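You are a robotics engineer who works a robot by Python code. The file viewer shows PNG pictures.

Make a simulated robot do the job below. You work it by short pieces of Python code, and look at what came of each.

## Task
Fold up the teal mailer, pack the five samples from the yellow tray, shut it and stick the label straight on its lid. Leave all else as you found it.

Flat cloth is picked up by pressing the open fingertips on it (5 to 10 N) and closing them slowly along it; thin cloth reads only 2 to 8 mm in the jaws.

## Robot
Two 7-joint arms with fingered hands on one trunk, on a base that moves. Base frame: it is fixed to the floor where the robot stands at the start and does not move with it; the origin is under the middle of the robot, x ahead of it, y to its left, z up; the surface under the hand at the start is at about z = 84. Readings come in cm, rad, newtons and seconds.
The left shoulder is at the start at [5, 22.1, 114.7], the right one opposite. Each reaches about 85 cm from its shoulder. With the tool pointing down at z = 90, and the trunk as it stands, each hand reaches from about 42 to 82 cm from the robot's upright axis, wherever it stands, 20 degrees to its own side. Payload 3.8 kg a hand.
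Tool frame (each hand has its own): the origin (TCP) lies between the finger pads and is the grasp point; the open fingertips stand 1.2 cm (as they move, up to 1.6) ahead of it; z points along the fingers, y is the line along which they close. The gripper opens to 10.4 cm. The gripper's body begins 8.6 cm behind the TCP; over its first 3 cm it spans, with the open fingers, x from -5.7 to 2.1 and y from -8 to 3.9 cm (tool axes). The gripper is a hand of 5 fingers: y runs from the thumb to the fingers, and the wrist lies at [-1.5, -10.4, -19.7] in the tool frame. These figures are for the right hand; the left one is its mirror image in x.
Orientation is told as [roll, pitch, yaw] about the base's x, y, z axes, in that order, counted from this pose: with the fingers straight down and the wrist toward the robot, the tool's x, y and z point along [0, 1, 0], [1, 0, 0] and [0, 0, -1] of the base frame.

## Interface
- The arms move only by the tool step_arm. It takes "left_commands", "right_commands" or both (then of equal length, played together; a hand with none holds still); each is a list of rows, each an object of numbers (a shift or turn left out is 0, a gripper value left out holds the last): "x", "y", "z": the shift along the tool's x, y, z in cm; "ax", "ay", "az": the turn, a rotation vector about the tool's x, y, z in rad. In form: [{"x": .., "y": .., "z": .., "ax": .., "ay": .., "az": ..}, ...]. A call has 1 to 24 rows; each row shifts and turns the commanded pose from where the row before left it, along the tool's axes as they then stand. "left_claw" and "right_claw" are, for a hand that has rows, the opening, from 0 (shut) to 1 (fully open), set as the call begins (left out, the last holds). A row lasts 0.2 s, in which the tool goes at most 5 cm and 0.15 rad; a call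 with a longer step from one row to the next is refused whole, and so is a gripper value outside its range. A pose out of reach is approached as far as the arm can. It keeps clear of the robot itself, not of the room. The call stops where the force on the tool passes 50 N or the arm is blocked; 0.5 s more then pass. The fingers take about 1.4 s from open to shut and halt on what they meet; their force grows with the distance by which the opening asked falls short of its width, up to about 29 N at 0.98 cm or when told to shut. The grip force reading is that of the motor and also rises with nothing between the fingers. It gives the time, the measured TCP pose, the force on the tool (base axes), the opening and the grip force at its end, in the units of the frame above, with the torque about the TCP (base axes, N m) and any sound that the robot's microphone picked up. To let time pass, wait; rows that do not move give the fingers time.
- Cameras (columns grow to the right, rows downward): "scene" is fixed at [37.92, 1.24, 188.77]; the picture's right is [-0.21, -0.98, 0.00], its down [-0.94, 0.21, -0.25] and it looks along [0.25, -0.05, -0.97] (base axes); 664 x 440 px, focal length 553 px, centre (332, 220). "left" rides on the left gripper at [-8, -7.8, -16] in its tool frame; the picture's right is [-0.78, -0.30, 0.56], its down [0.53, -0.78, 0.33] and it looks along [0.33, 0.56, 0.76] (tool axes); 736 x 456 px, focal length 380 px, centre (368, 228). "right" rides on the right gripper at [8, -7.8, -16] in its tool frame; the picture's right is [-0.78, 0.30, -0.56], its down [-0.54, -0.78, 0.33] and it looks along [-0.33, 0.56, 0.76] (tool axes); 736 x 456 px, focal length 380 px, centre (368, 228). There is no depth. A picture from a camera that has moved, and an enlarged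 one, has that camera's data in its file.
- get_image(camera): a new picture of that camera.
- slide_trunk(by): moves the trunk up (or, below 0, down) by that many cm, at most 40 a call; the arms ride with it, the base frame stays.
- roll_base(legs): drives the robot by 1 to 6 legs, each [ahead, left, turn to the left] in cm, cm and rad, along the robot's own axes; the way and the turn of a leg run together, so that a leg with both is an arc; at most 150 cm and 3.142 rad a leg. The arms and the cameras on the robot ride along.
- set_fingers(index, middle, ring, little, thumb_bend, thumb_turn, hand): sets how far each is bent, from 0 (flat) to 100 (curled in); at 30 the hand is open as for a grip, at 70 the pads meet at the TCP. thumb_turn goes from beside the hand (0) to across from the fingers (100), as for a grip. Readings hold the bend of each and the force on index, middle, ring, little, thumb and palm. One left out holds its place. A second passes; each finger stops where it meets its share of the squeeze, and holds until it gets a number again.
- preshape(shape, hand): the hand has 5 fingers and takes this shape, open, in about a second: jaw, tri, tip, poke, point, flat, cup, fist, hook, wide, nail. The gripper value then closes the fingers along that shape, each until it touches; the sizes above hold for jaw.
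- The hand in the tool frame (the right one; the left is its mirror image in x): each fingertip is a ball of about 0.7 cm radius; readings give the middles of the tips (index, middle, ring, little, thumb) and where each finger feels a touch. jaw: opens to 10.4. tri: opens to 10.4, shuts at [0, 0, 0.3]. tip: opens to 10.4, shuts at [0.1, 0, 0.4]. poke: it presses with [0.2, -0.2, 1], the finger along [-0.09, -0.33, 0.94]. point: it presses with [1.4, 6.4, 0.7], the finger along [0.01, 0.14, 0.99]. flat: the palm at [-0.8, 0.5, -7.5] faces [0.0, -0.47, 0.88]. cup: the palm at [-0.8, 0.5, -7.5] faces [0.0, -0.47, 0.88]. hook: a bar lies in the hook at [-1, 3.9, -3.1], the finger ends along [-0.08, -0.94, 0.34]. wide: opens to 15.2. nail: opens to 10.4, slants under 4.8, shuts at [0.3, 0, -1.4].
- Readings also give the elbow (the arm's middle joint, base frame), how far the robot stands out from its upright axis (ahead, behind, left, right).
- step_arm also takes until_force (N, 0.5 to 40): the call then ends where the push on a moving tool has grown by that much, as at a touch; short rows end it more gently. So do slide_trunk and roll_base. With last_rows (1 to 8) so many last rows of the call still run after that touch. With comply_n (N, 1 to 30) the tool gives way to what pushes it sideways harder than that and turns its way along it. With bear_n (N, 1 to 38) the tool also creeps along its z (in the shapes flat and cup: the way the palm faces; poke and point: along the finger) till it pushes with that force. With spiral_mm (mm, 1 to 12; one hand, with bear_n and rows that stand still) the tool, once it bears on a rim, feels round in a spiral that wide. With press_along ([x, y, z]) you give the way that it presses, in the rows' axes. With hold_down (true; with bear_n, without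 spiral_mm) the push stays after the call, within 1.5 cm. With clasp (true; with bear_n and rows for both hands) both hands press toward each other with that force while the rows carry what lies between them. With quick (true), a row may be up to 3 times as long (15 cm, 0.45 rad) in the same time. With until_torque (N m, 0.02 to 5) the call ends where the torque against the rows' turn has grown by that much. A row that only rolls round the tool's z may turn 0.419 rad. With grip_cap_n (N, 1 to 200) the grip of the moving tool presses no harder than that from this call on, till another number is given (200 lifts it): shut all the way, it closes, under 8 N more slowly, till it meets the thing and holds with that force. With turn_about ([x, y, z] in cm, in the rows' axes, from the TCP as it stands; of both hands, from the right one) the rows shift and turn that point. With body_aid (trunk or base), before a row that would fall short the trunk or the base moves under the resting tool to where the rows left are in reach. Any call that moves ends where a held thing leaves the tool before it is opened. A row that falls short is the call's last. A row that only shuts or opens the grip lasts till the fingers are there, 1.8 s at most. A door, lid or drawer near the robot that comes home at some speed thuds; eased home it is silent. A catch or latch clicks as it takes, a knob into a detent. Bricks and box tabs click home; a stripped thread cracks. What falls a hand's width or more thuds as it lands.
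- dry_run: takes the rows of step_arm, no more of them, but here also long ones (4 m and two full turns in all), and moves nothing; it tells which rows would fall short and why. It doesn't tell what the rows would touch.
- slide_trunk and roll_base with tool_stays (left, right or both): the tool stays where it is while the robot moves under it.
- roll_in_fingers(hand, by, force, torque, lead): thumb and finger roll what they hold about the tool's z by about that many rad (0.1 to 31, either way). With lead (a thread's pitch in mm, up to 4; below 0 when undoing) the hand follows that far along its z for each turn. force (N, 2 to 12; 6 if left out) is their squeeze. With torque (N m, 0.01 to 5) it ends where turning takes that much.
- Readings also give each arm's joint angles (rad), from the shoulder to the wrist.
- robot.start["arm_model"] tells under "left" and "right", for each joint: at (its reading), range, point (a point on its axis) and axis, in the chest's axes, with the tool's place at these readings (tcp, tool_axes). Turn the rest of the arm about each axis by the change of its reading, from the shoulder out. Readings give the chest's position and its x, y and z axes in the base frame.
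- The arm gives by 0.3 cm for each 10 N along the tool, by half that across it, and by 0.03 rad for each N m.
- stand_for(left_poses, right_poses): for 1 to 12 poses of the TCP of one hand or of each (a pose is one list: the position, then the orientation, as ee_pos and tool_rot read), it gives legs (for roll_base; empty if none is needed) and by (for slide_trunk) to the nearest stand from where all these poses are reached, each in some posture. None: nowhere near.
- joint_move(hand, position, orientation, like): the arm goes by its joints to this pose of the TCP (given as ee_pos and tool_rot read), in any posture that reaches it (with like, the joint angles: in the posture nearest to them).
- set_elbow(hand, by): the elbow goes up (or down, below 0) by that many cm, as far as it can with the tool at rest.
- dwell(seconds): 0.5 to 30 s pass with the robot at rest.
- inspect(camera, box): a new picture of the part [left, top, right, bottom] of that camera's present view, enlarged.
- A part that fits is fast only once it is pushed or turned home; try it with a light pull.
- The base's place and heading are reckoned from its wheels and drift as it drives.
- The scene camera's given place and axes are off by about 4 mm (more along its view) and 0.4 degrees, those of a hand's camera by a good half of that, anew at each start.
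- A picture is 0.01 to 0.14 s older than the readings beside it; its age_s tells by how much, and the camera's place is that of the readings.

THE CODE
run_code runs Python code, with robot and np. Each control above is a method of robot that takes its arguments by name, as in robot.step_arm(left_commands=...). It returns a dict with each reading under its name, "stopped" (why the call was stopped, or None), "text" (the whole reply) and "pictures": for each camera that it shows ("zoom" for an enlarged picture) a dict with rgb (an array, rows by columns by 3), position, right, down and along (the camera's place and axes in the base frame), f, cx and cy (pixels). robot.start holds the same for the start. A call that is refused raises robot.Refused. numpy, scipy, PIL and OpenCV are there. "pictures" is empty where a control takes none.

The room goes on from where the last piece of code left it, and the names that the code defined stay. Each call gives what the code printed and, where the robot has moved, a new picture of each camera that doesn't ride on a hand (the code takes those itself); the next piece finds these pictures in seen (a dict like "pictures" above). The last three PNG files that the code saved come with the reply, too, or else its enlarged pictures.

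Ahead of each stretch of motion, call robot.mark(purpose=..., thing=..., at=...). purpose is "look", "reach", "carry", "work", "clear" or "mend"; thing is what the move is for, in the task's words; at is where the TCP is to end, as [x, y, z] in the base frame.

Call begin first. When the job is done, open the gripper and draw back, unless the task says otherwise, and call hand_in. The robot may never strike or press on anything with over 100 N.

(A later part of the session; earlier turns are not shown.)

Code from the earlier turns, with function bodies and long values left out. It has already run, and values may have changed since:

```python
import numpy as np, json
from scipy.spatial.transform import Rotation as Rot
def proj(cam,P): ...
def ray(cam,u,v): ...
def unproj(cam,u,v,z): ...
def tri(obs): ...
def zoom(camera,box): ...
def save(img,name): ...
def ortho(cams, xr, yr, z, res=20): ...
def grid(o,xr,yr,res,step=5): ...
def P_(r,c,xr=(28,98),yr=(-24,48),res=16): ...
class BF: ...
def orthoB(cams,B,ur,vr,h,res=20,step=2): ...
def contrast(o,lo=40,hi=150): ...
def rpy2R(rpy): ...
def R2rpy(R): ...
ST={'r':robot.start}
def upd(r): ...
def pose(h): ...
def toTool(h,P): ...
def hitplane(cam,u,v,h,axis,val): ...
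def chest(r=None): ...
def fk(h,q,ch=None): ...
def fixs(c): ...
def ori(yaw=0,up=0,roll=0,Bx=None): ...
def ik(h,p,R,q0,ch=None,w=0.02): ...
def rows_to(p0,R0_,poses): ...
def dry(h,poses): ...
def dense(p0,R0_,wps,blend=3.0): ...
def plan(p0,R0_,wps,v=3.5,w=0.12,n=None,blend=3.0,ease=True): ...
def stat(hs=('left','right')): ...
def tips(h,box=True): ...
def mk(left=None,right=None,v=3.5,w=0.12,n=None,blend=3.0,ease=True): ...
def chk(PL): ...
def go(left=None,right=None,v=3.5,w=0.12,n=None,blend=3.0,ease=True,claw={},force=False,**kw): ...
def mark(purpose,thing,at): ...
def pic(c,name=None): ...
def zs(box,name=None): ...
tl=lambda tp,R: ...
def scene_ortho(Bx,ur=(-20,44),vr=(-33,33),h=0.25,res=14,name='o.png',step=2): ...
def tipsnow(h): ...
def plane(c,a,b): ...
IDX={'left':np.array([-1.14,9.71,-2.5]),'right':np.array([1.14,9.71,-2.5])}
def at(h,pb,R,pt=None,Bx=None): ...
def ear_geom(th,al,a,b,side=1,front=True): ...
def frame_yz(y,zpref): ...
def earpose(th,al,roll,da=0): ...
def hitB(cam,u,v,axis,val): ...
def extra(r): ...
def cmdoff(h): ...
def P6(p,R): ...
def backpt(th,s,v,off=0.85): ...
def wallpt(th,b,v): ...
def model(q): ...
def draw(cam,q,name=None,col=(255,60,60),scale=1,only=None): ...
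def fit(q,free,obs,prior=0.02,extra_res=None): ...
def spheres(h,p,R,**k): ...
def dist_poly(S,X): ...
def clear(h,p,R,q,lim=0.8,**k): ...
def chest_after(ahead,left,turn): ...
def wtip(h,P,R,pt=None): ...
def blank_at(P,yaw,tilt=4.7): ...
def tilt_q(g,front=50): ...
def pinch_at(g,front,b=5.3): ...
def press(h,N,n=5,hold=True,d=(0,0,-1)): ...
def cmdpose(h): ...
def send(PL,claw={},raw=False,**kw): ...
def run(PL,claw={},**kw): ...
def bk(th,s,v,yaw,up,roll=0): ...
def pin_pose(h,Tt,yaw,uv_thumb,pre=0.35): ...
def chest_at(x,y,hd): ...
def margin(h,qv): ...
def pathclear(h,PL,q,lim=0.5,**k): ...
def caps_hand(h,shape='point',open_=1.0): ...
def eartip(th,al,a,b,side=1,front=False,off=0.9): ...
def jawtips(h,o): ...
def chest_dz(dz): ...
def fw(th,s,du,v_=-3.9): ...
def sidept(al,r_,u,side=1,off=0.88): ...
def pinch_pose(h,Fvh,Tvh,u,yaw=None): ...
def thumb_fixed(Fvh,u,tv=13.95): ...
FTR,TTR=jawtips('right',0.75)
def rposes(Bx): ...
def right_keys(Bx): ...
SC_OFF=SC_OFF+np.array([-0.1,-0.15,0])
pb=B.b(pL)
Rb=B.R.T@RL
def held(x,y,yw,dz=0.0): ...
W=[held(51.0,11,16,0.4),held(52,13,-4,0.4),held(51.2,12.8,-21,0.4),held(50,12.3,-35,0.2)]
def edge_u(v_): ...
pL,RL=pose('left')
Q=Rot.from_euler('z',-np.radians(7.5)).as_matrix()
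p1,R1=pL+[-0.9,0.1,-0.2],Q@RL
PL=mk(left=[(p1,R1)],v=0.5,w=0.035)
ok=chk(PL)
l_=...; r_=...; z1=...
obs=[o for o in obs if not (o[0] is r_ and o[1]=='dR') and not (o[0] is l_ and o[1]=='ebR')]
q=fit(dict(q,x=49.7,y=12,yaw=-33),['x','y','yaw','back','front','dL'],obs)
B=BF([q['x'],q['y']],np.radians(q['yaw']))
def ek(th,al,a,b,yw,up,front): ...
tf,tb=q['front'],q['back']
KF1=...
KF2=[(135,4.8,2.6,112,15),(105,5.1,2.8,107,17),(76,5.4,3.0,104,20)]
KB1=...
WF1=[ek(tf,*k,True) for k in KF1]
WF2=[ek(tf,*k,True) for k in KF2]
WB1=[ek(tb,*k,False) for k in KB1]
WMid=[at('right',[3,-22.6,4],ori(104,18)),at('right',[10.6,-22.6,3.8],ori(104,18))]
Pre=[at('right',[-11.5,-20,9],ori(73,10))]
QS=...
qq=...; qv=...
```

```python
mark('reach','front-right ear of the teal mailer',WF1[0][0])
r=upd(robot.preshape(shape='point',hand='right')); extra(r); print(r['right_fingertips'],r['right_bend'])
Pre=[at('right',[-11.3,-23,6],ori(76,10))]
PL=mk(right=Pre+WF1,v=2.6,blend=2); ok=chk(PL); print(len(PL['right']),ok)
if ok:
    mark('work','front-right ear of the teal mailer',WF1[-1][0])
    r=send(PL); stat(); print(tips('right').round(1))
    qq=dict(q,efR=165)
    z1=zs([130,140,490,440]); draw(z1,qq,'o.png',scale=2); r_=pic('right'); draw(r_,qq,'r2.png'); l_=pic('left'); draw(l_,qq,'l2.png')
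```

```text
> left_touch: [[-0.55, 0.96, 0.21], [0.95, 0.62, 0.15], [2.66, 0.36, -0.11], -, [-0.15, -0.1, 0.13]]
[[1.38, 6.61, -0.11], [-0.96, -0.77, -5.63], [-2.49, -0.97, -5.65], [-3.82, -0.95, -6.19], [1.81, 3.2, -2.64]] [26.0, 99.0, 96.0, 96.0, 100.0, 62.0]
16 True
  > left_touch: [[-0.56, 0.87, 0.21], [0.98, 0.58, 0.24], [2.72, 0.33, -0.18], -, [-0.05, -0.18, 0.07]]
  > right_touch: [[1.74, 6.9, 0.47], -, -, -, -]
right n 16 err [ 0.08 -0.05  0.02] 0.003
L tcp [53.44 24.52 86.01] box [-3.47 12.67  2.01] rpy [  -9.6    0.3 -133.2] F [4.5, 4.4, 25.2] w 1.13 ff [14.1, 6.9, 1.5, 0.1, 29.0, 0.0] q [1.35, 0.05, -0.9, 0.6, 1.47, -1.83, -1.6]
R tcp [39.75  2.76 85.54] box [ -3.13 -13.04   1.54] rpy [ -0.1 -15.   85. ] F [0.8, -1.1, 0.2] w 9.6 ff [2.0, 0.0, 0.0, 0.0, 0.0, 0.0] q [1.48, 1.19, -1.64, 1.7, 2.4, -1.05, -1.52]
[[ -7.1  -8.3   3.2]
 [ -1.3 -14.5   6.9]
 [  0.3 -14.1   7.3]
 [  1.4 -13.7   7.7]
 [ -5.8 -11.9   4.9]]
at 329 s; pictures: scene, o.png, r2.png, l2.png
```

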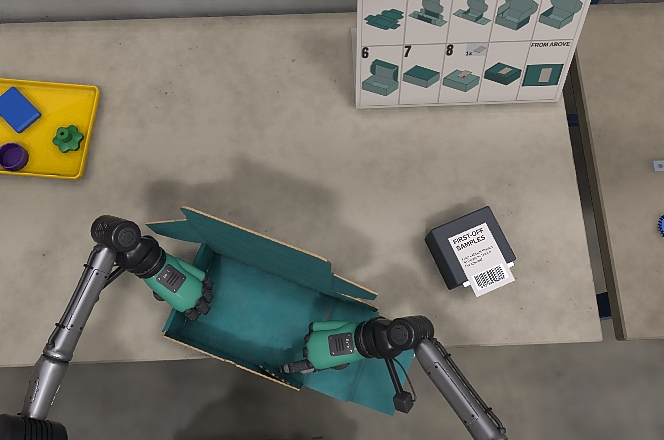

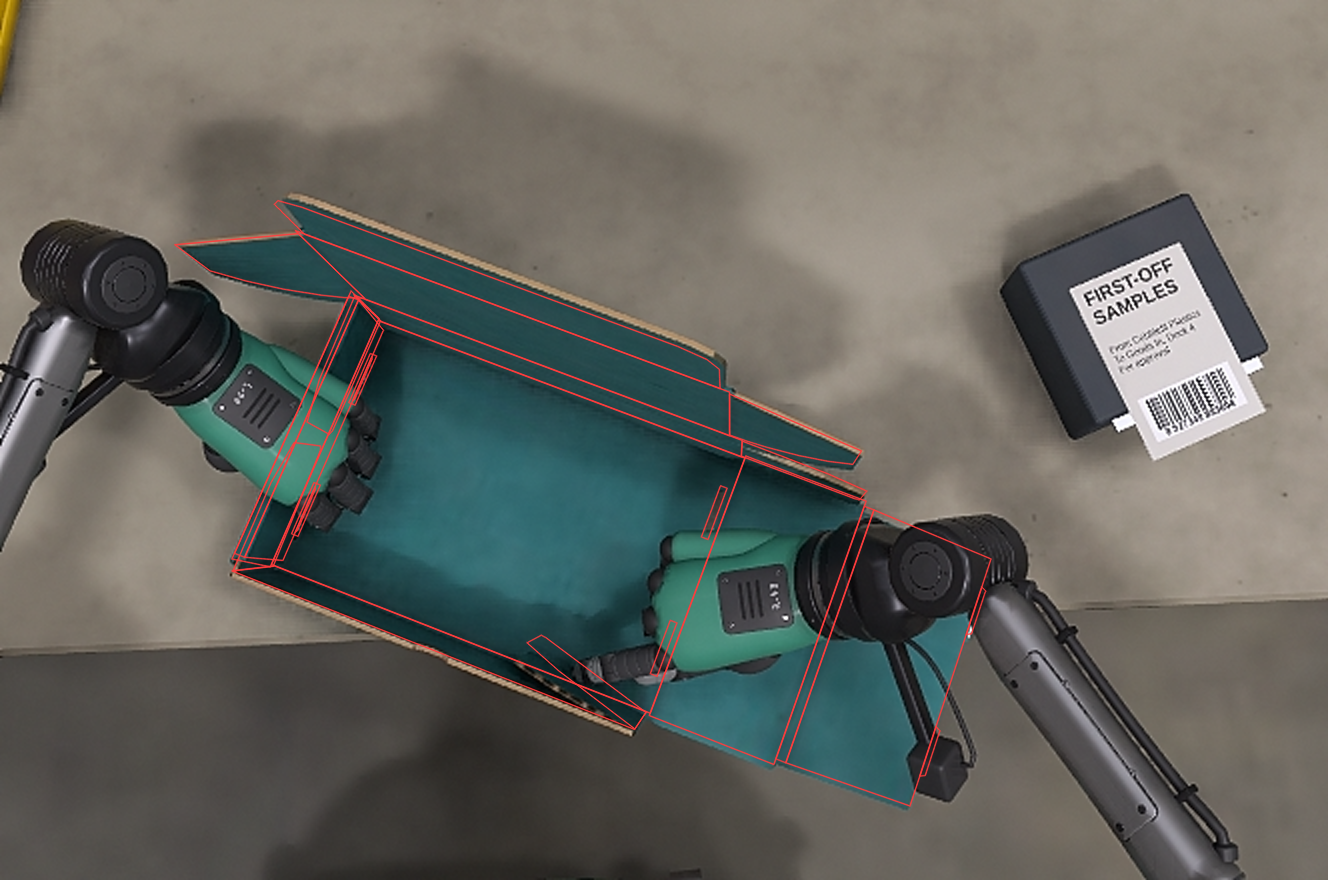

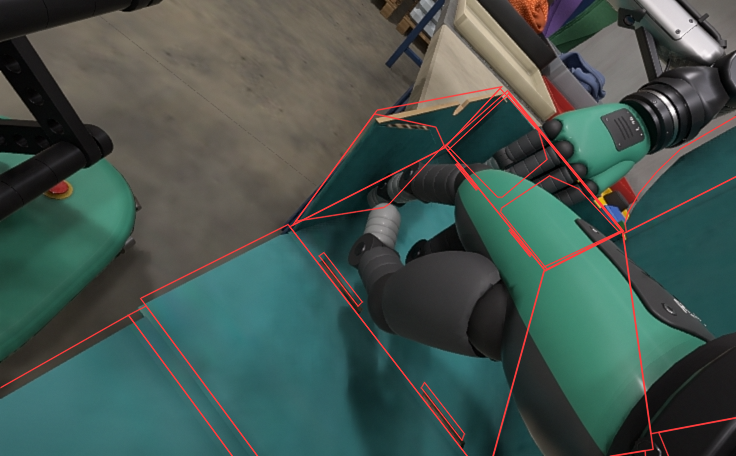

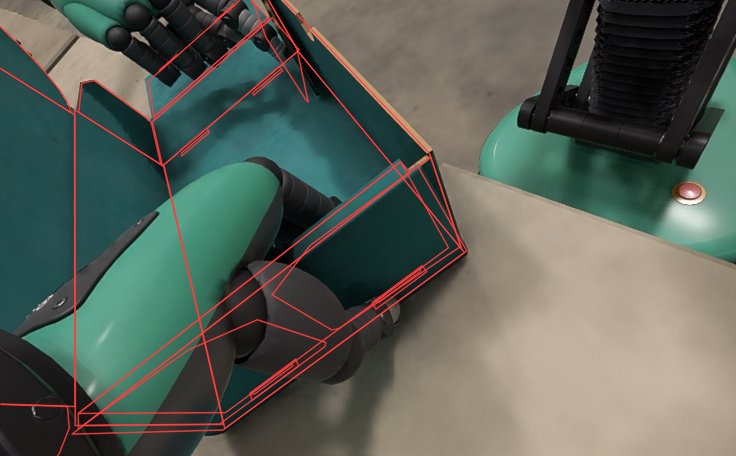

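```python
PL=mk(right=WF2+WMid+WB1,v=2.8,blend=2); ok=chk(PL); print(len(PL['right']),ok)
if ok:
    mark('work','back-right ear of the teal mailer',WB1[-1][0])
    r=send(PL); stat(); print(tips('right').round(1))
    q['efR']=90; qq=dict(q,ebR=165)
    z1=zs([130,140,490,440]); draw(z1,qq,'o.png',scale=2); r_=pic('right'); draw(r_,qq,'r2.png'); l_=pic('left'); draw(l_,qq,'l2.png')
```

```text
20 True
  > left_touch: [[-0.6, 0.94, 0.23], [1.01, 0.61, 0.16], [2.69, 0.29, -0.15], -, [-0.12, -0.07, 0.06]]
  > right_touch: [[1.12, 7.11, 0.41], -, -, -, -]
right n 20 err [-0.25  0.17 -0.19] 0.009
L tcp [53.59 24.49 85.8 ] box [-3.33 12.73  1.8 ] rpy [  -9.6    0.3 -133.3] F [4.5, 4.5, 24.0] w 1.13 ff [14.0, 7.0, 2.0, 0.1, 28.9, 0.0] q [1.35, 0.05, -0.9, 0.6, 1.47, -1.83, -1.59]
R tcp [45.18 -1.53 85.05] box [  3.76 -13.68   1.05] rpy [  0.2 -14.7  24.4] F [-0.5, -0.8, -0.6] w 0.02 ff [0.7, 0.1, 0.0, 0.1, 0.1, 0.0] q [1.31, 1.39, -1.54, 2.04, 1.14, -0.39, 0.24]
[[  5.8  -7.7   2.6]
 [  3.4 -16.    6.4]
 [  4.6 -17.2   6.8]
 [  5.4 -18.    7.2]
 [  3.5 -10.8   4.5]]
at 333 s; pictures: scene, o.png, r2.png, l2.png
```

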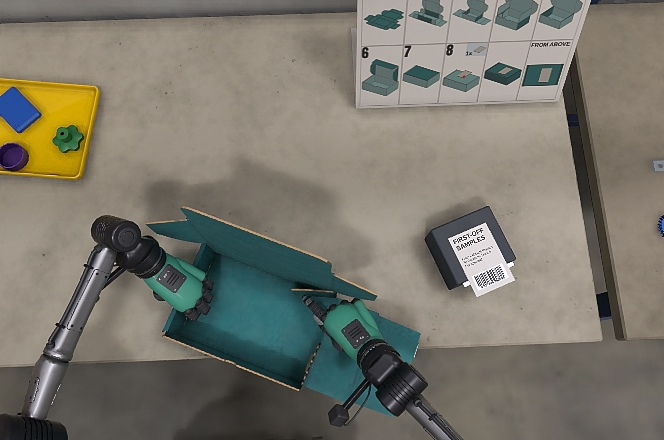

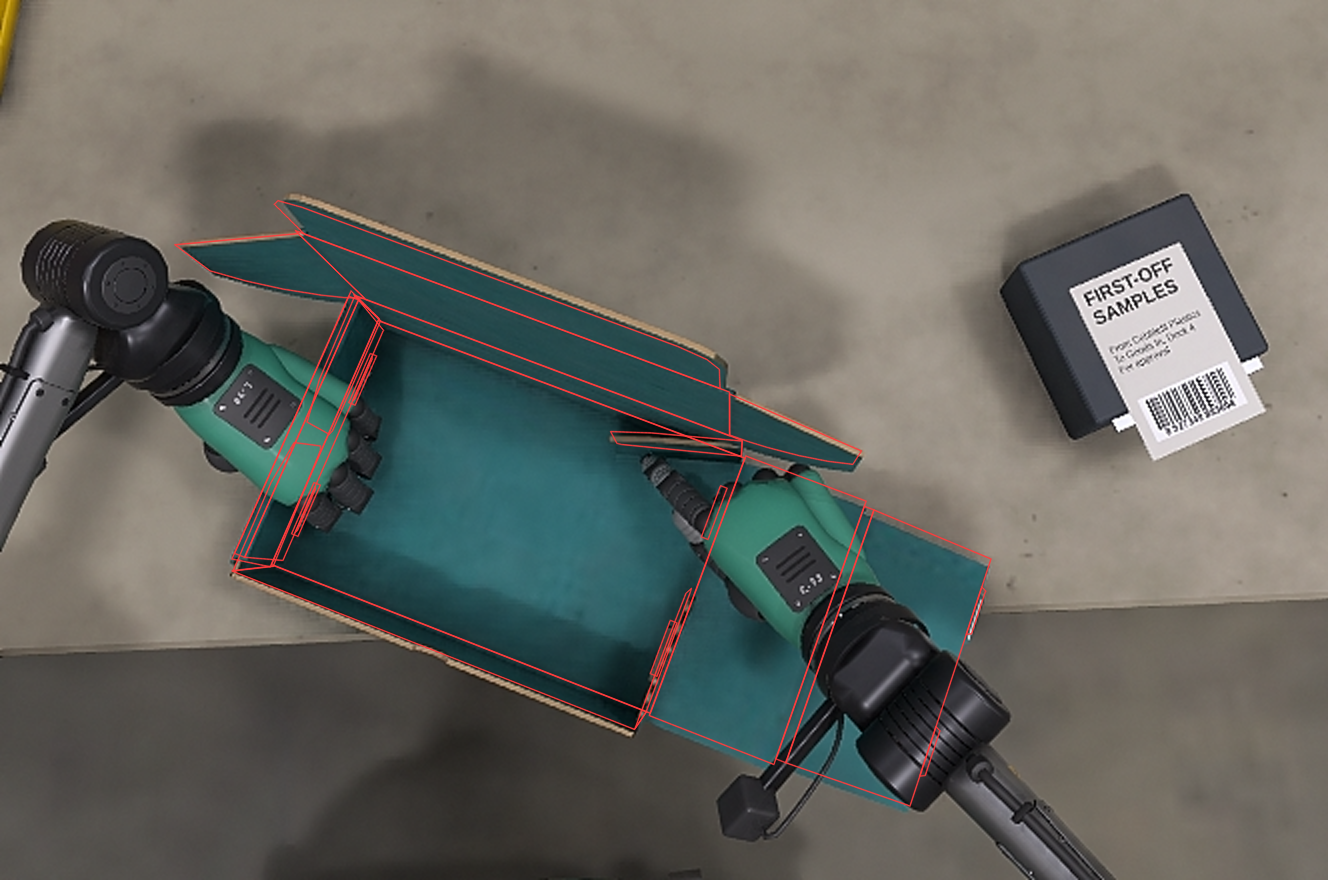

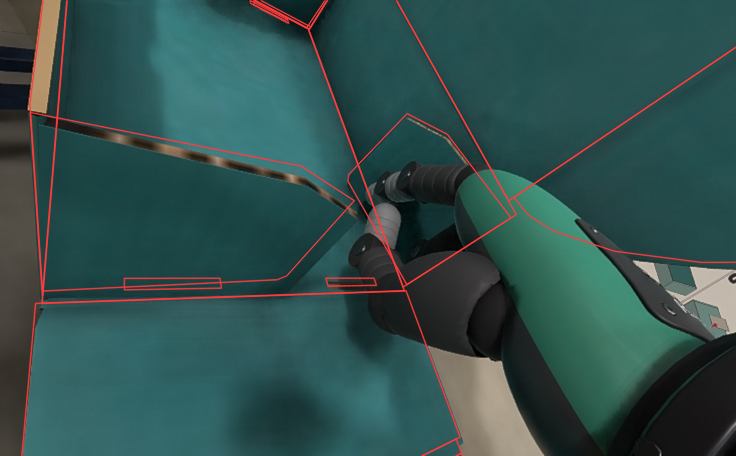

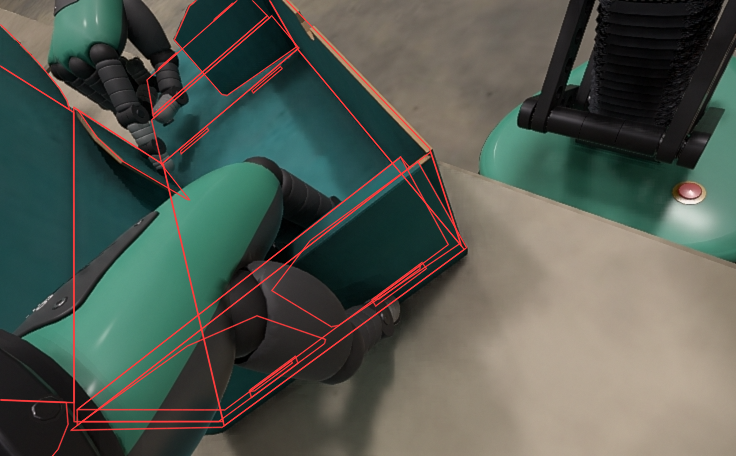

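```python
KB2=[(174,4.6,2.5,57,15),(140,4.7,2.5,62,16),(108,5.0,2.6,72,20),(76,5.4,2.9,80,28)]
WB2=[ek(tb,*k,False) for k in KB2]
WOut=[at('right',[-1,-25,8],ori(84,44)),at('right',[-4,-33.5,4],ori(84,56)),at('right',[-4.5,-33.6,-2.8],ori(84,66),FTR)]
q['ebR']=88
for p_,R_ in WB2[-1:]+WOut: print(clear('right',p_,R_,q,0.8,shape='point2'))
print(clear('right',*WOut[-1],q,1.5,shape='jaw'))
PL=mk(right=WB2+WOut,v=3.0,blend=0.6); ok=chk(PL); print(len(PL['right']),ok)
if ok:
    PL0=mk(right=WB2[:1],n=2,ease=False); r=send(PL0)
    mark('reach','right side flap of the teal mailer',WOut[-1][0])
    r=go(right=WB2[1:]+WOut,v=3.0,blend=2.5)
    r=upd(robot.preshape(shape='jaw',hand='right')); extra(r); stat()
    z1=zs([130,140,490,440]); draw(z1,q,'o.png',scale=2); r_=pic('right'); draw(r_,q,'r2.png'); l_=pic('left'); draw(l_,q,'l2.png')
```

```text
{}
{}
{}
{}
{}
15 True
  > left_touch: [[-0.6, 0.89, 0.15], [0.99, 0.63, 0.2], [2.71, 0.36, -0.11], -, [-0.09, -0.06, 0.17]]
  > right_touch: [[0.95, 6.93, 0.65], -, -, -, -]
right n 2 err [-0.    0.04  0.15] 0.009
  > left_touch: [[-0.61, 0.86, 0.23], [1.06, 0.61, 0.25], [2.66, 0.27, -0.02], -, [-0.19, -0.17, 0.14]]
right n 14 err [0.   0.02 0.12] 0.008
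  > left_touch: [[-0.56, 0.93, 0.17], [0.96, 0.54, 0.26], [2.71, 0.34, -0.17], -, [-0.15, -0.15, 0.09]]
L tcp [53.57 24.46 85.76] box [-3.33 12.69  1.76] rpy [  -9.6    0.3 -133.2] F [2.8, 3.4, 23.2] w 1.14 ff [14.2, 7.1, 1.9, 0.1, 28.3, 0.0] q [1.35, 0.05, -0.9, 0.61, 1.47, -1.83, -1.59]
R tcp [ 25.15 -14.77  77.28] box [ -5.85 -35.69  -6.72] rpy [  0.5 -66.1  50.8] F [0.5, -0.2, 0.8] w 9.35 ff [0.0, 0.1, 0.0, 0.0, 0.1, 0.0] q [-0.1, 0.57, 0.46, 1.04, 2.39, -1.83, -1.93]
at 341 s; pictures: scene, o.png, r2.png, l2.png
```

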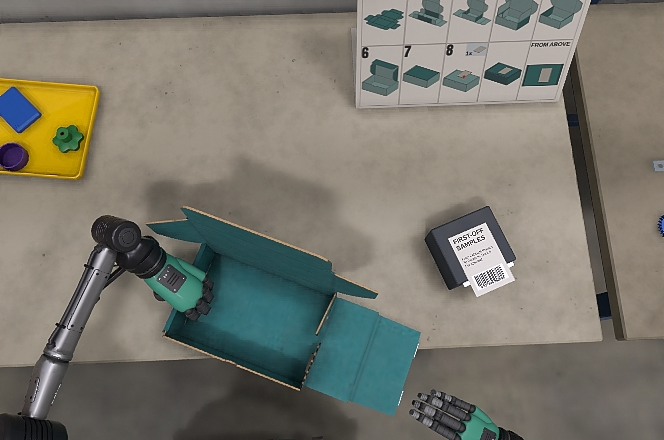

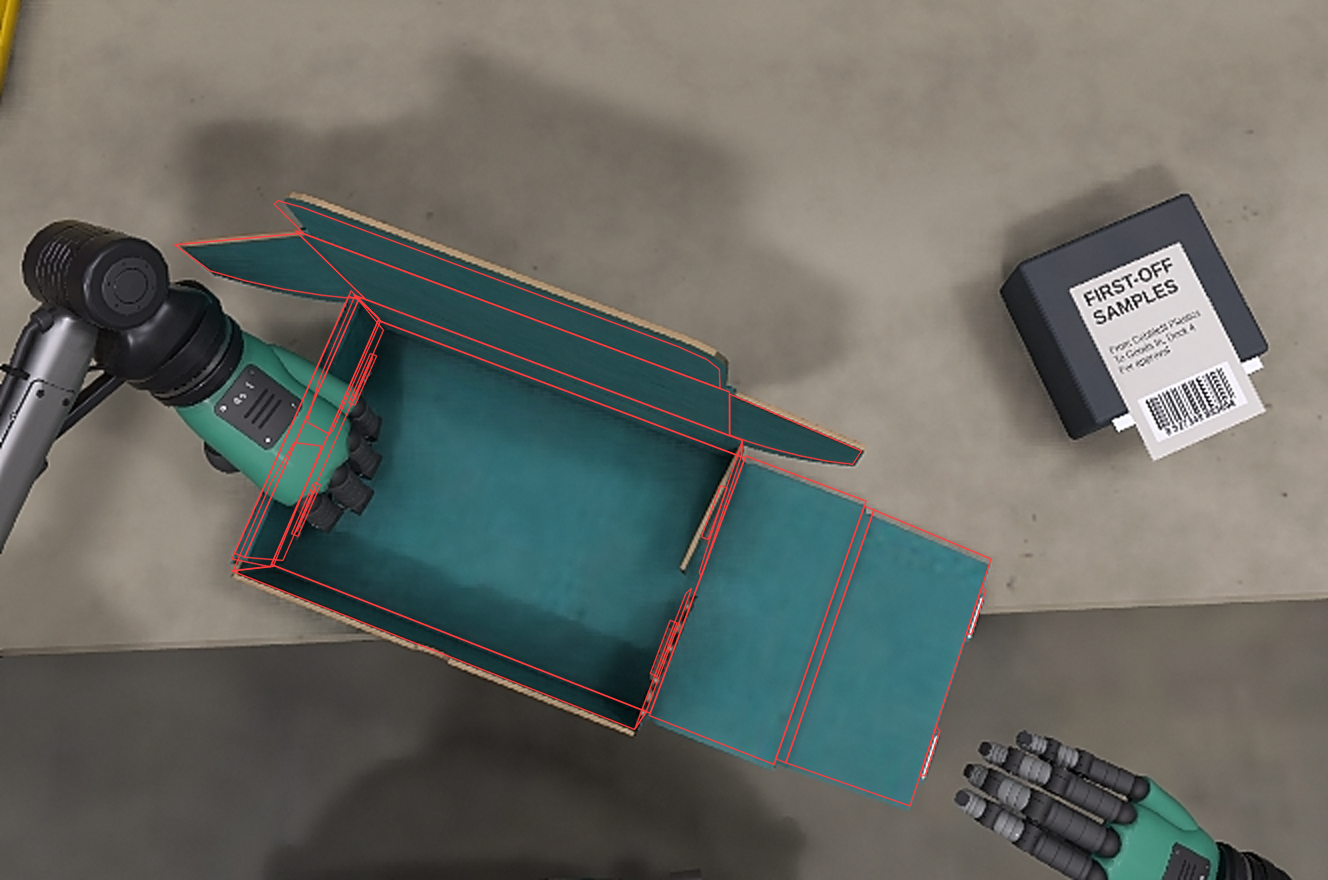

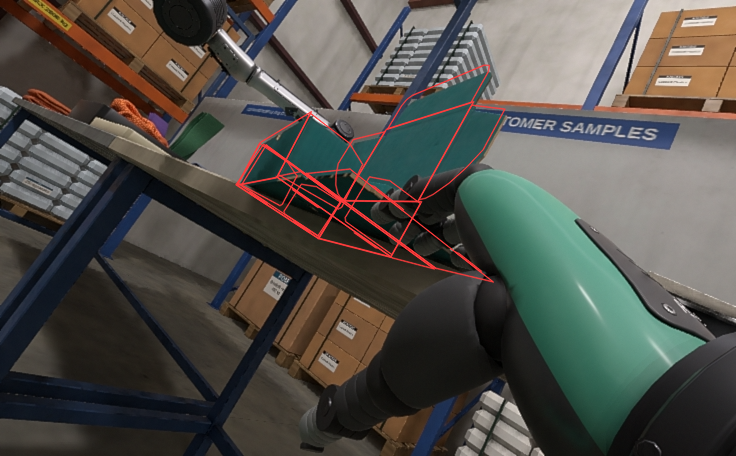

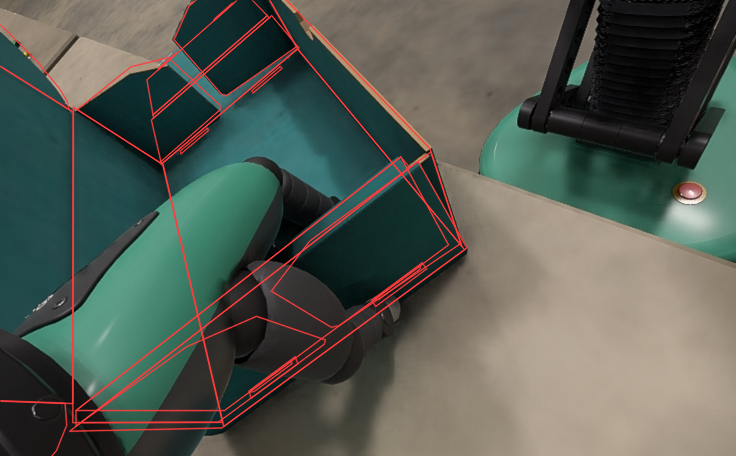

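```python
q.update(x=q['x']-0.05,y=q['y'],yaw=q['yaw']-0.15,ebR=95,efR=88); B=BF([q['x'],q['y']],np.radians(q['yaw']))
KS=[(0,[-4.8,-28,-3.0],71),(5,[-4.8,-22,-1.6],73),(20,sidept(20,7.4,-4.7,-1),73),(42,sidept(42,7.3,-4.5,-1),73),(66,sidept(66,7.3,-4.2,-1),73),(87,sidept(87,7.3,-4.0,-1),73)]
W=[at('right',pt,ori(90,up),FTR) for al,pt,up in KS]
for (al,*_),(p_,R_) in zip(KS,W): print(al,clear('right',p_,R_,dict(q,sR=al),0.8,shape='jaw',open_=0.75))
PL=mk(right=W,v=2.0,blend=2); print(len(PL['right']),chk(PL))
za=zs([310,270,400,330]); draw(za,q,'za2.png',only=['dR','lid','back','sR','inR'],scale=2)
zl=zoom('left',[0,0,220,136]); draw(zl,q,'l2.png',only=['dR','lid','back','sR','inR'],scale=2)
```

```text
0 {}
5 {}
20 {'finger-sR': 0.0, 'finger-spR': 0.1, 'finger-inR': 0.1}
42 {'finger-sR': 0.0, 'finger-spR': 0.3, 'finger-inR': 0.7}
66 {'finger-sR': 0.0, 'finger-spR': 0.4}
87 {'finger-efR': 0.5, 'finger-sR': 0.0, 'finger-spR': 0.4}
14 True
at 341 s; pictures: scene, za2.png, l2.png
```

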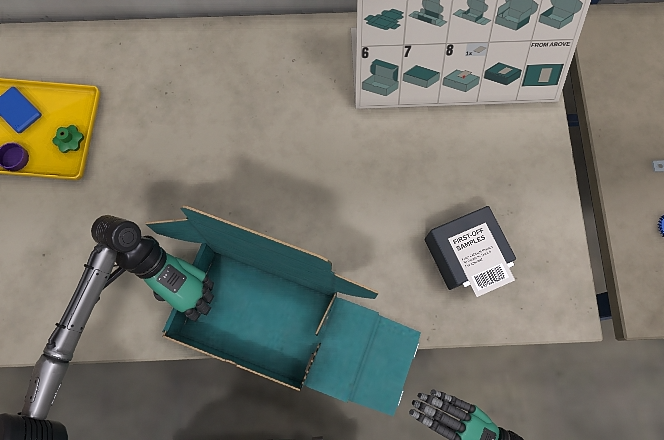

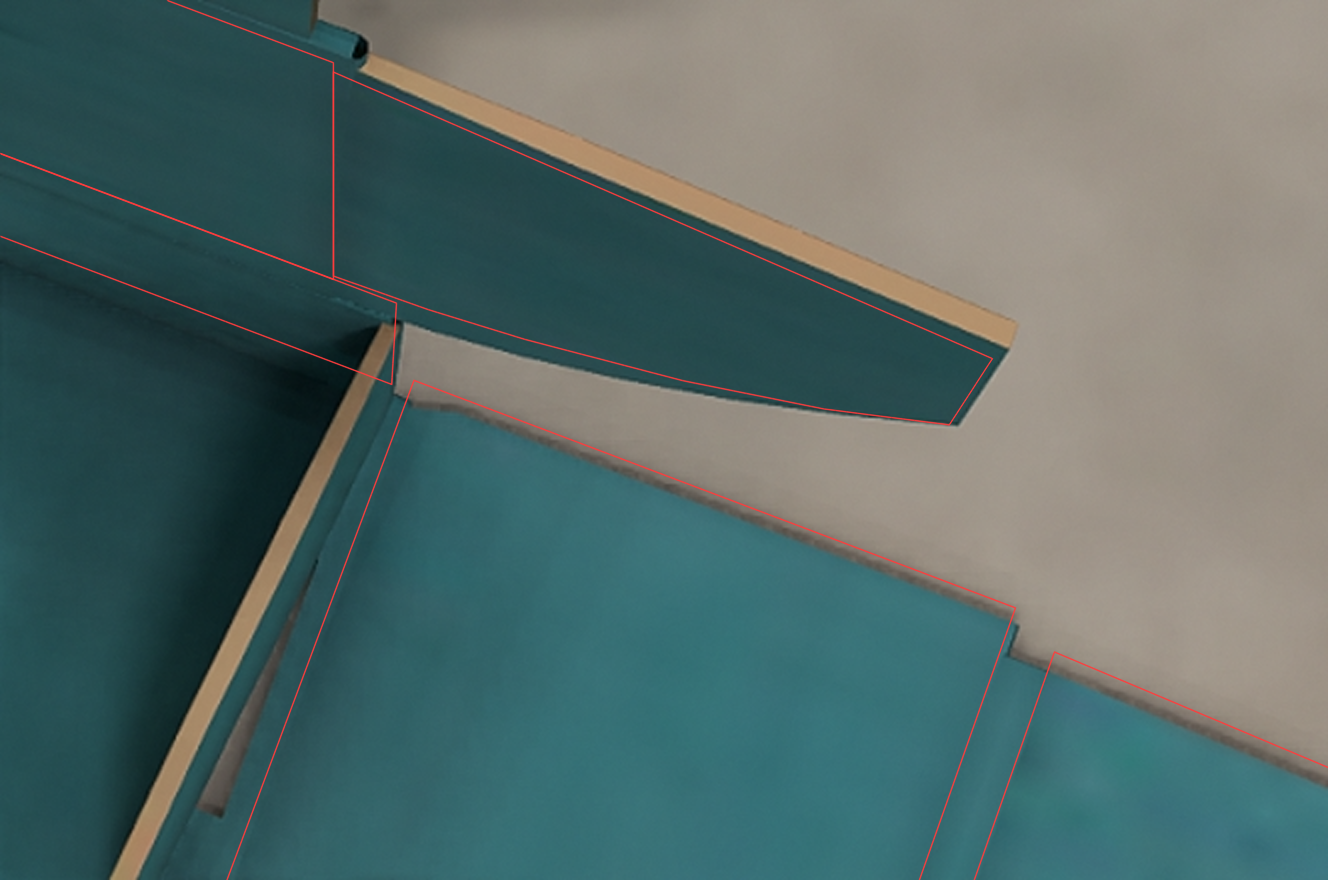

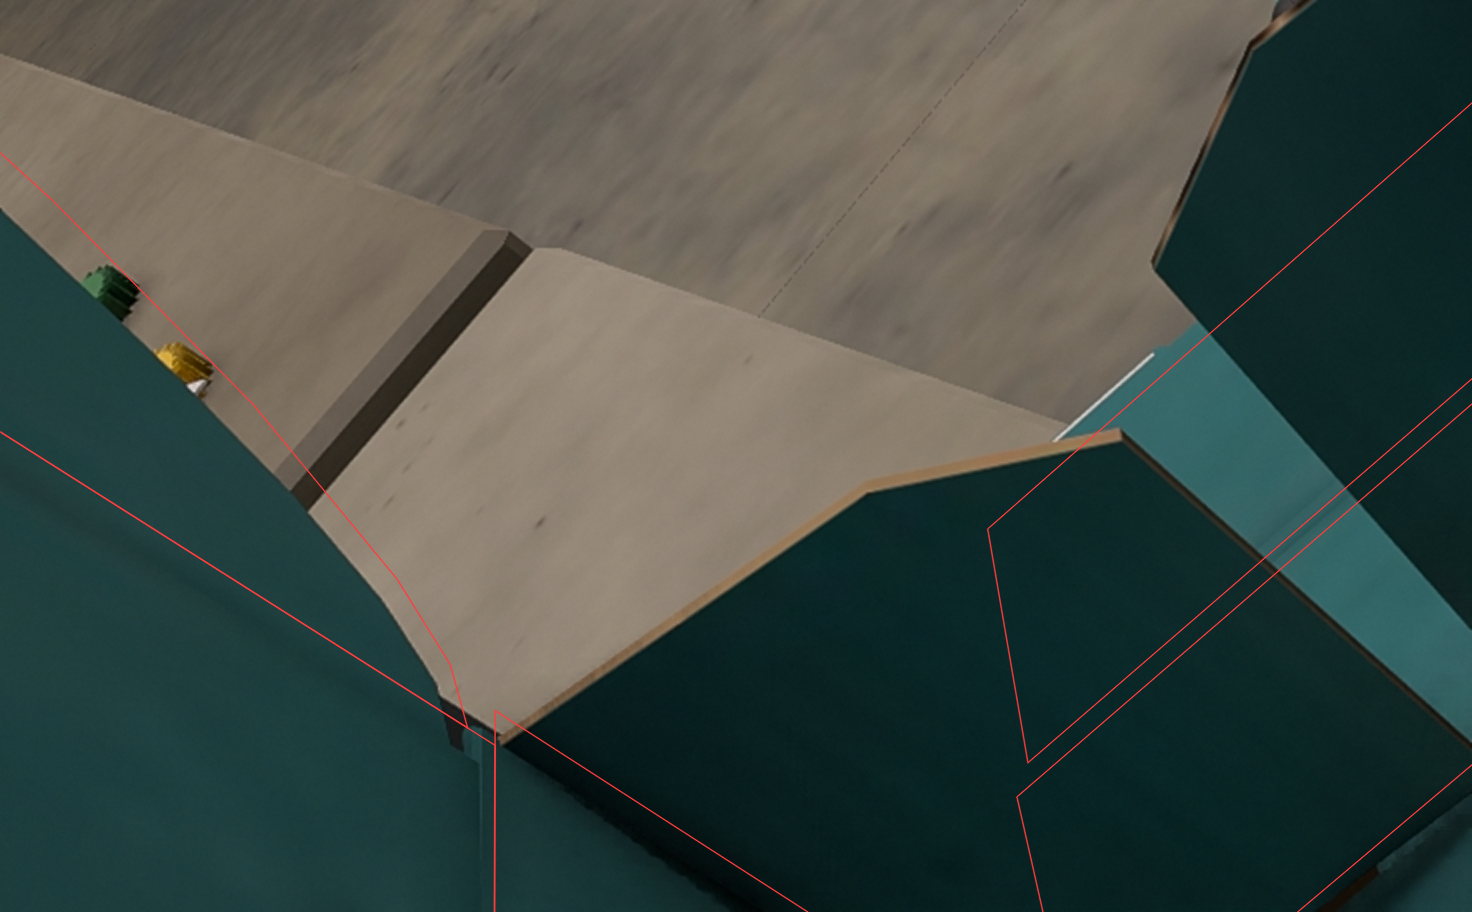

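```python
mark('work','right side wall of the teal mailer',W[-1][0])
r=send(PL,claw={'right':0.75}); stat(); print(tips('right').round(1))
qq=dict(q,sR=88,efR=90)
z1=zs([230,240,410,420]); draw(z1,qq,'o.png',scale=2); r_=pic('right'); draw(r_,qq,'r2.png'); l_=pic('left'); draw(l_,qq,'l2.png')
```

```text
> left_touch: [[-0.46, 0.82, 0.12], [0.84, 0.71, 0.71], [2.66, 0.28, -0.04], -, [-0.22, -0.25, -0.04]]
  > right_touch: [-, [-1.09, 6.12, -0.72], -, -, -]
right n 14 err [ 0.12 -0.14 -0.14] 0.013
L tcp [53.69 24.67 85.73] box [-3.34 12.95  1.73] rpy [  -9.3   -1.  -133. ] F [7.4, 9.1, 23.1] w 1.19 ff [17.1, 10.6, 2.4, 0.0, 35.2, 0.0] q [1.35, 0.06, -0.89, 0.6, 1.48, -1.83, -1.6]
R tcp [36.62  1.37 87.02] box [ -4.92 -15.89   3.02] rpy [  1.3 -73.2  55.1] F [-2.4, -3.8, -3.2] w 7.57 ff [0.0, 4.9, 0.1, 0.0, 0.0, 0.0] q [-0.05, 0.35, 0.29, 1.61, 2.32, -1.44, -1.67]
[[ -5.5 -14.2   7.3]
 [ -3.7 -14.3   7.1]
 [ -2.1 -14.6   7.5]
 [ -0.7 -15.8   7.5]
 [ -4.9 -17.   -1.5]]
at 344 s; pictures: scene, o.png, r2.png, l2.png
```

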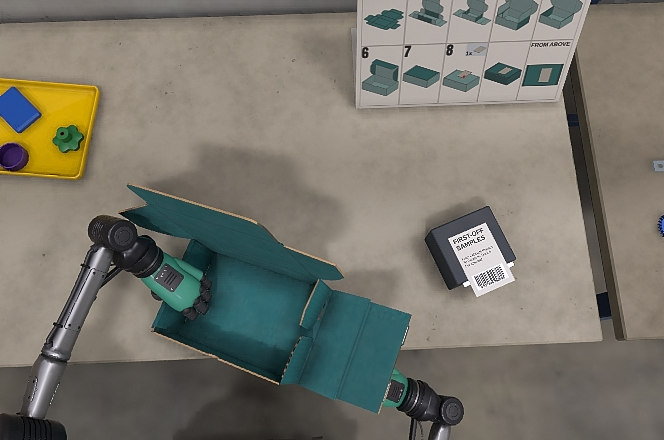

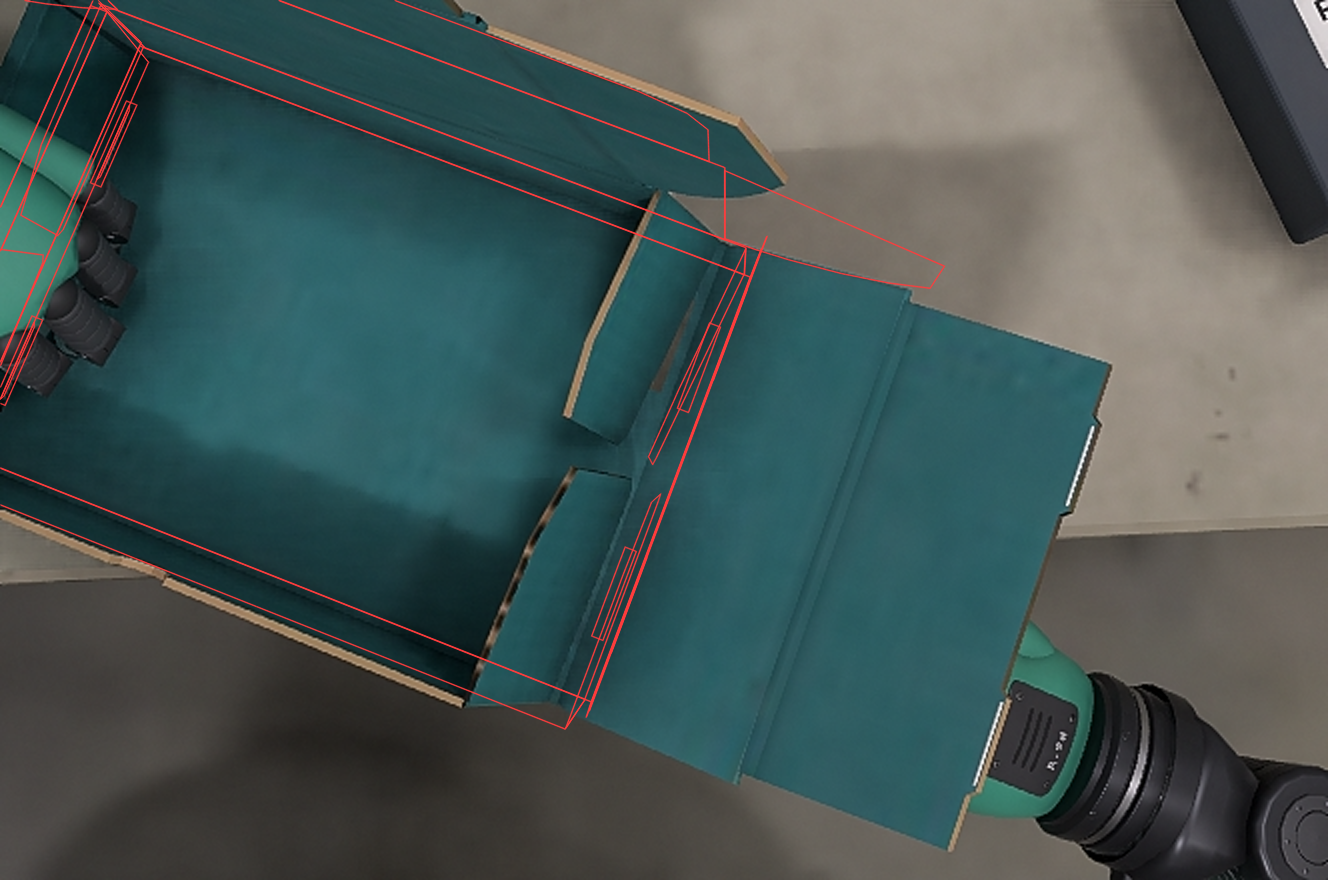

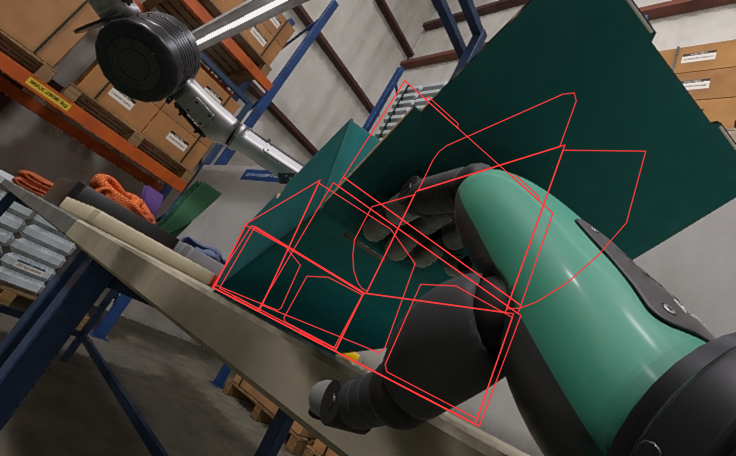

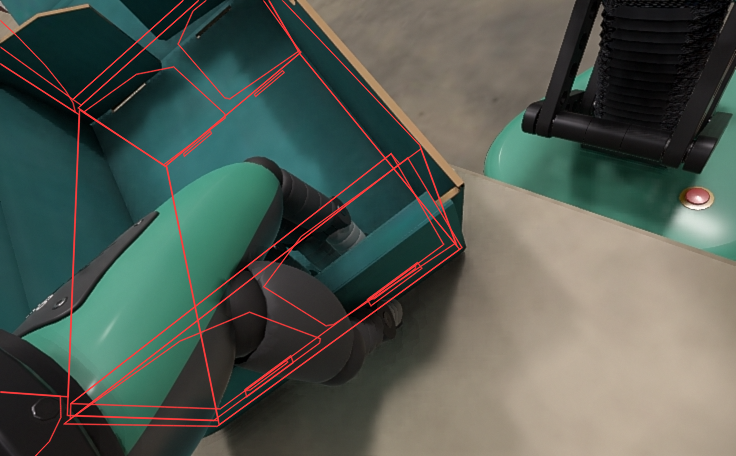

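```python
pL,RL=pose('left'); yawL=np.degrees(ST['r']['left_tool_rot'][2])-np.degrees(B.ang); print(yawL)
pl1,Rl1=B.w([-3.34,12.65,2.05]),ori(yawL,-20,-4)
Wr=[at('right',[-4.4,-18,2.6],ori(90,73),FTR),at('right',[-4.8,-21.5,-1.5],ori(90,73),FTR)]
PL=mk(left=[(pl1,Rl1)],right=Wr,v=1.3,blend=3); ok=chk(PL); print(len(PL['left']),ok)
if ok:
    mark('mend','teal mailer tipped in the pinch',pl1)
    r=send(PL); stat()
    r=press('left',25,n=5); stat(['left']); print(tips('left').round(1))
    z1=zs([130,140,490,440]); draw(z1,q,'o.png',scale=2); r_=pic('right'); draw(r_,q,'r2.png'); l_=pic('left'); draw(l_,q,'l2.png')
```

```text
-99.89410110708985
10 True
  > left_touch: [[-0.57, 0.9, 0.28], [0.89, 0.81, 0.72], [2.75, 0.44, 0.09], -, [-0.07, -0.17, 0.0]]
left n 10 err [-0.15 -0.11 -0.26] 0.039
right n 10 err [ 0.11 -0.13  0.04] 0.005
L tcp [53.37 24.31 85.79] box [-3.41 12.47  1.79] rpy [  -4.4   17.8 -133.2] F [2.1, 0.7, 8.2] w 1.25 ff [21.0, 6.6, 1.7, 0.0, 32.0, 0.0] q [1.31, 0.19, -1.07, 1.05, 1.36, -1.72, -1.35]
R tcp [31.9  -4.37 78.26] box [ -5.74 -23.28  -5.74] rpy [ -1.  -73.   57.9] F [-0.4, 0.2, -0.9] w 7.69 ff [0.1, 0.3, 0.0, 0.0, 0.0, 0.1] q [-0.0, 0.41, 0.31, 1.19, 2.35, -1.73, -1.9]
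  > left_mean force: [3.61, 1.95, 21.03]
  > left_touch: [[-0.64, 0.93, 0.25], [0.81, 0.9, 0.77], [2.72, 0.32, 0.08], -, [-0.18, -0.13, 0.01]]
  > right_mean force: [0.19, 0.11, -0.44]
left n 5 err [0.15 0.01 0.02] 0.007
L tcp [53.52 24.32 85.81] box [-3.29 12.56  1.81] rpy [  -4.    17.8 -133. ] F [4.3, 2.3, 25.0] w 1.31 ff [20.6, 8.4, 0.8, 0.0, 37.0, 0.0] q [1.31, 0.19, -1.06, 1.05, 1.36, -1.72, -1.36]
[[-4.  11.5  1.3]
 [-2.5 11.3  1. ]
 [-0.7 11.2  1.5]
 [ 0.7 10.3  2.3]
 [-3.4 13.2  2. ]]
at 348 s; pictures: scene, o.png, r2.png, l2.png
```

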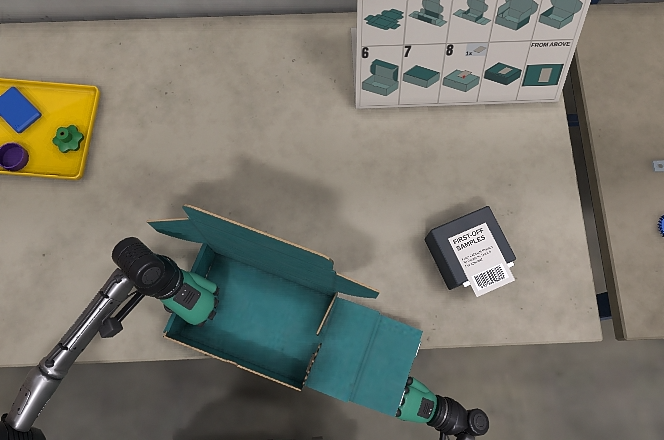

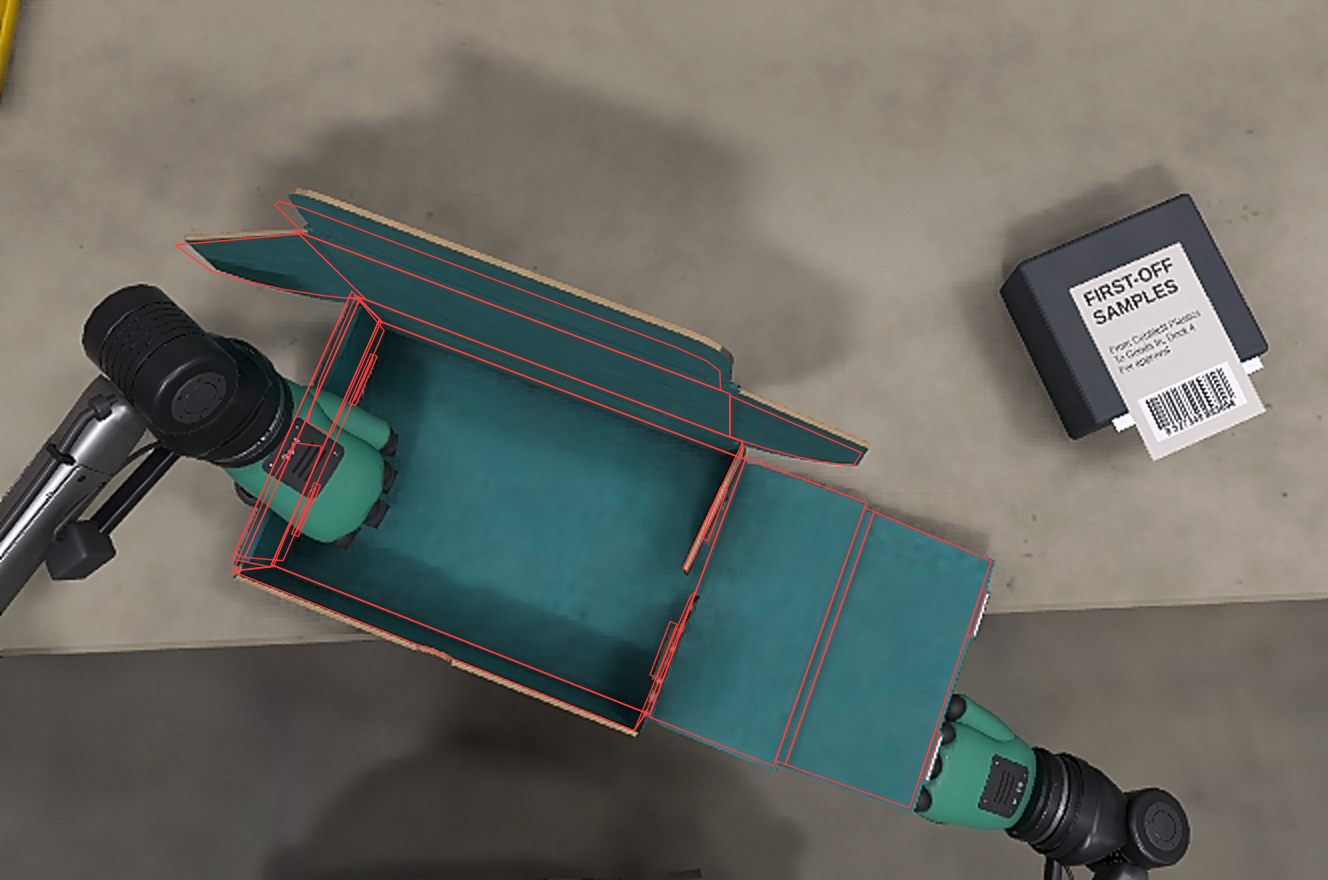

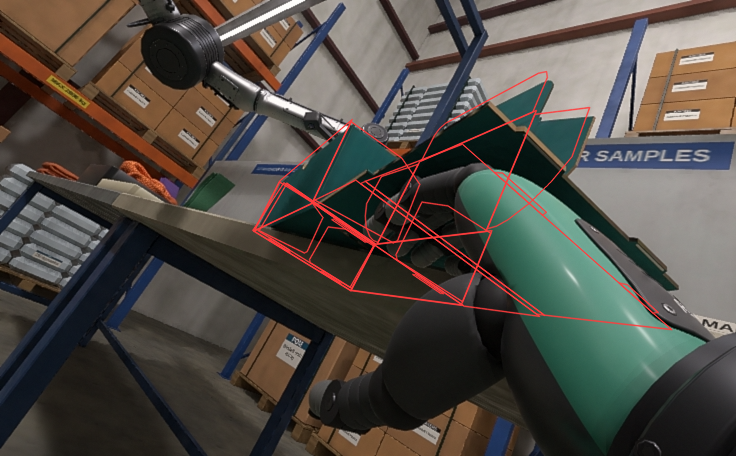

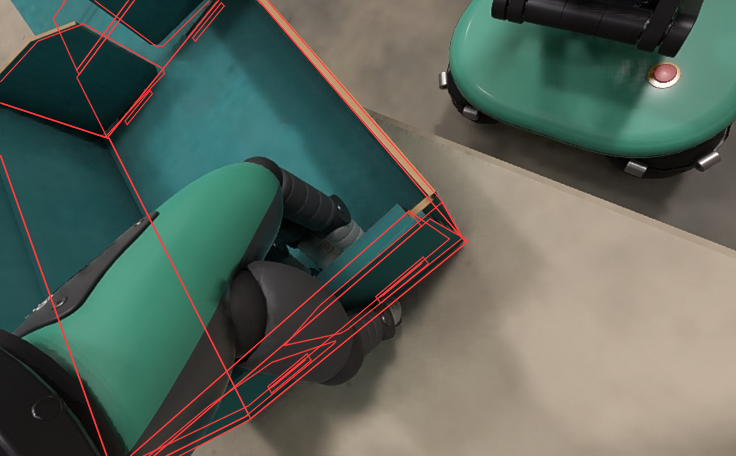

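```python
mark('work','right side wall of the teal mailer',W[-1][0])
r=go(right=[at('right',sidept(22,7.8,-4.7,-1),ori(90,73),FTR),at('right',sidept(45,7.5,-4.5,-1),ori(90,73),FTR)],v=1.8,blend=2); stat()
l_=pic('left'); qq=dict(q,sR=45,efR=90); draw(l_,qq,'l2.png'); r_=pic('right'); draw(r_,qq,'r2.png')
```

```text
> left_touch: [[-0.64, 0.89, 0.33], [0.82, 0.92, 0.78], [2.69, 0.32, 0.05], -, [-0.16, -0.18, -0.02]]
  > right_touch: [-, [-1.09, 6.24, -0.57], -, -, -]
right n 5 err [-0.19 -0.05 -0.16] 0.006
L tcp [53.52 24.31 85.81] box [-3.28 12.56  1.81] rpy [  -3.8   17.8 -133. ] F [3.4, 3.1, 25.3] w 1.31 ff [20.5, 8.4, 0.7, 0.1, 37.0, 0.0] q [1.31, 0.19, -1.06, 1.05, 1.36, -1.72, -1.36]
R tcp [33.34 -2.17 84.44] box [ -5.73 -20.65   0.44] rpy [  0.9 -73.2  56.1] F [-1.4, -0.3, -1.2] w 7.65 ff [0.0, 1.7, 0.0, 0.0, 0.0, 0.0] q [-0.08, 0.38, 0.35, 1.49, 2.36, -1.58, -1.73]
at 350 s; pictures: scene, l2.png, r2.png
```

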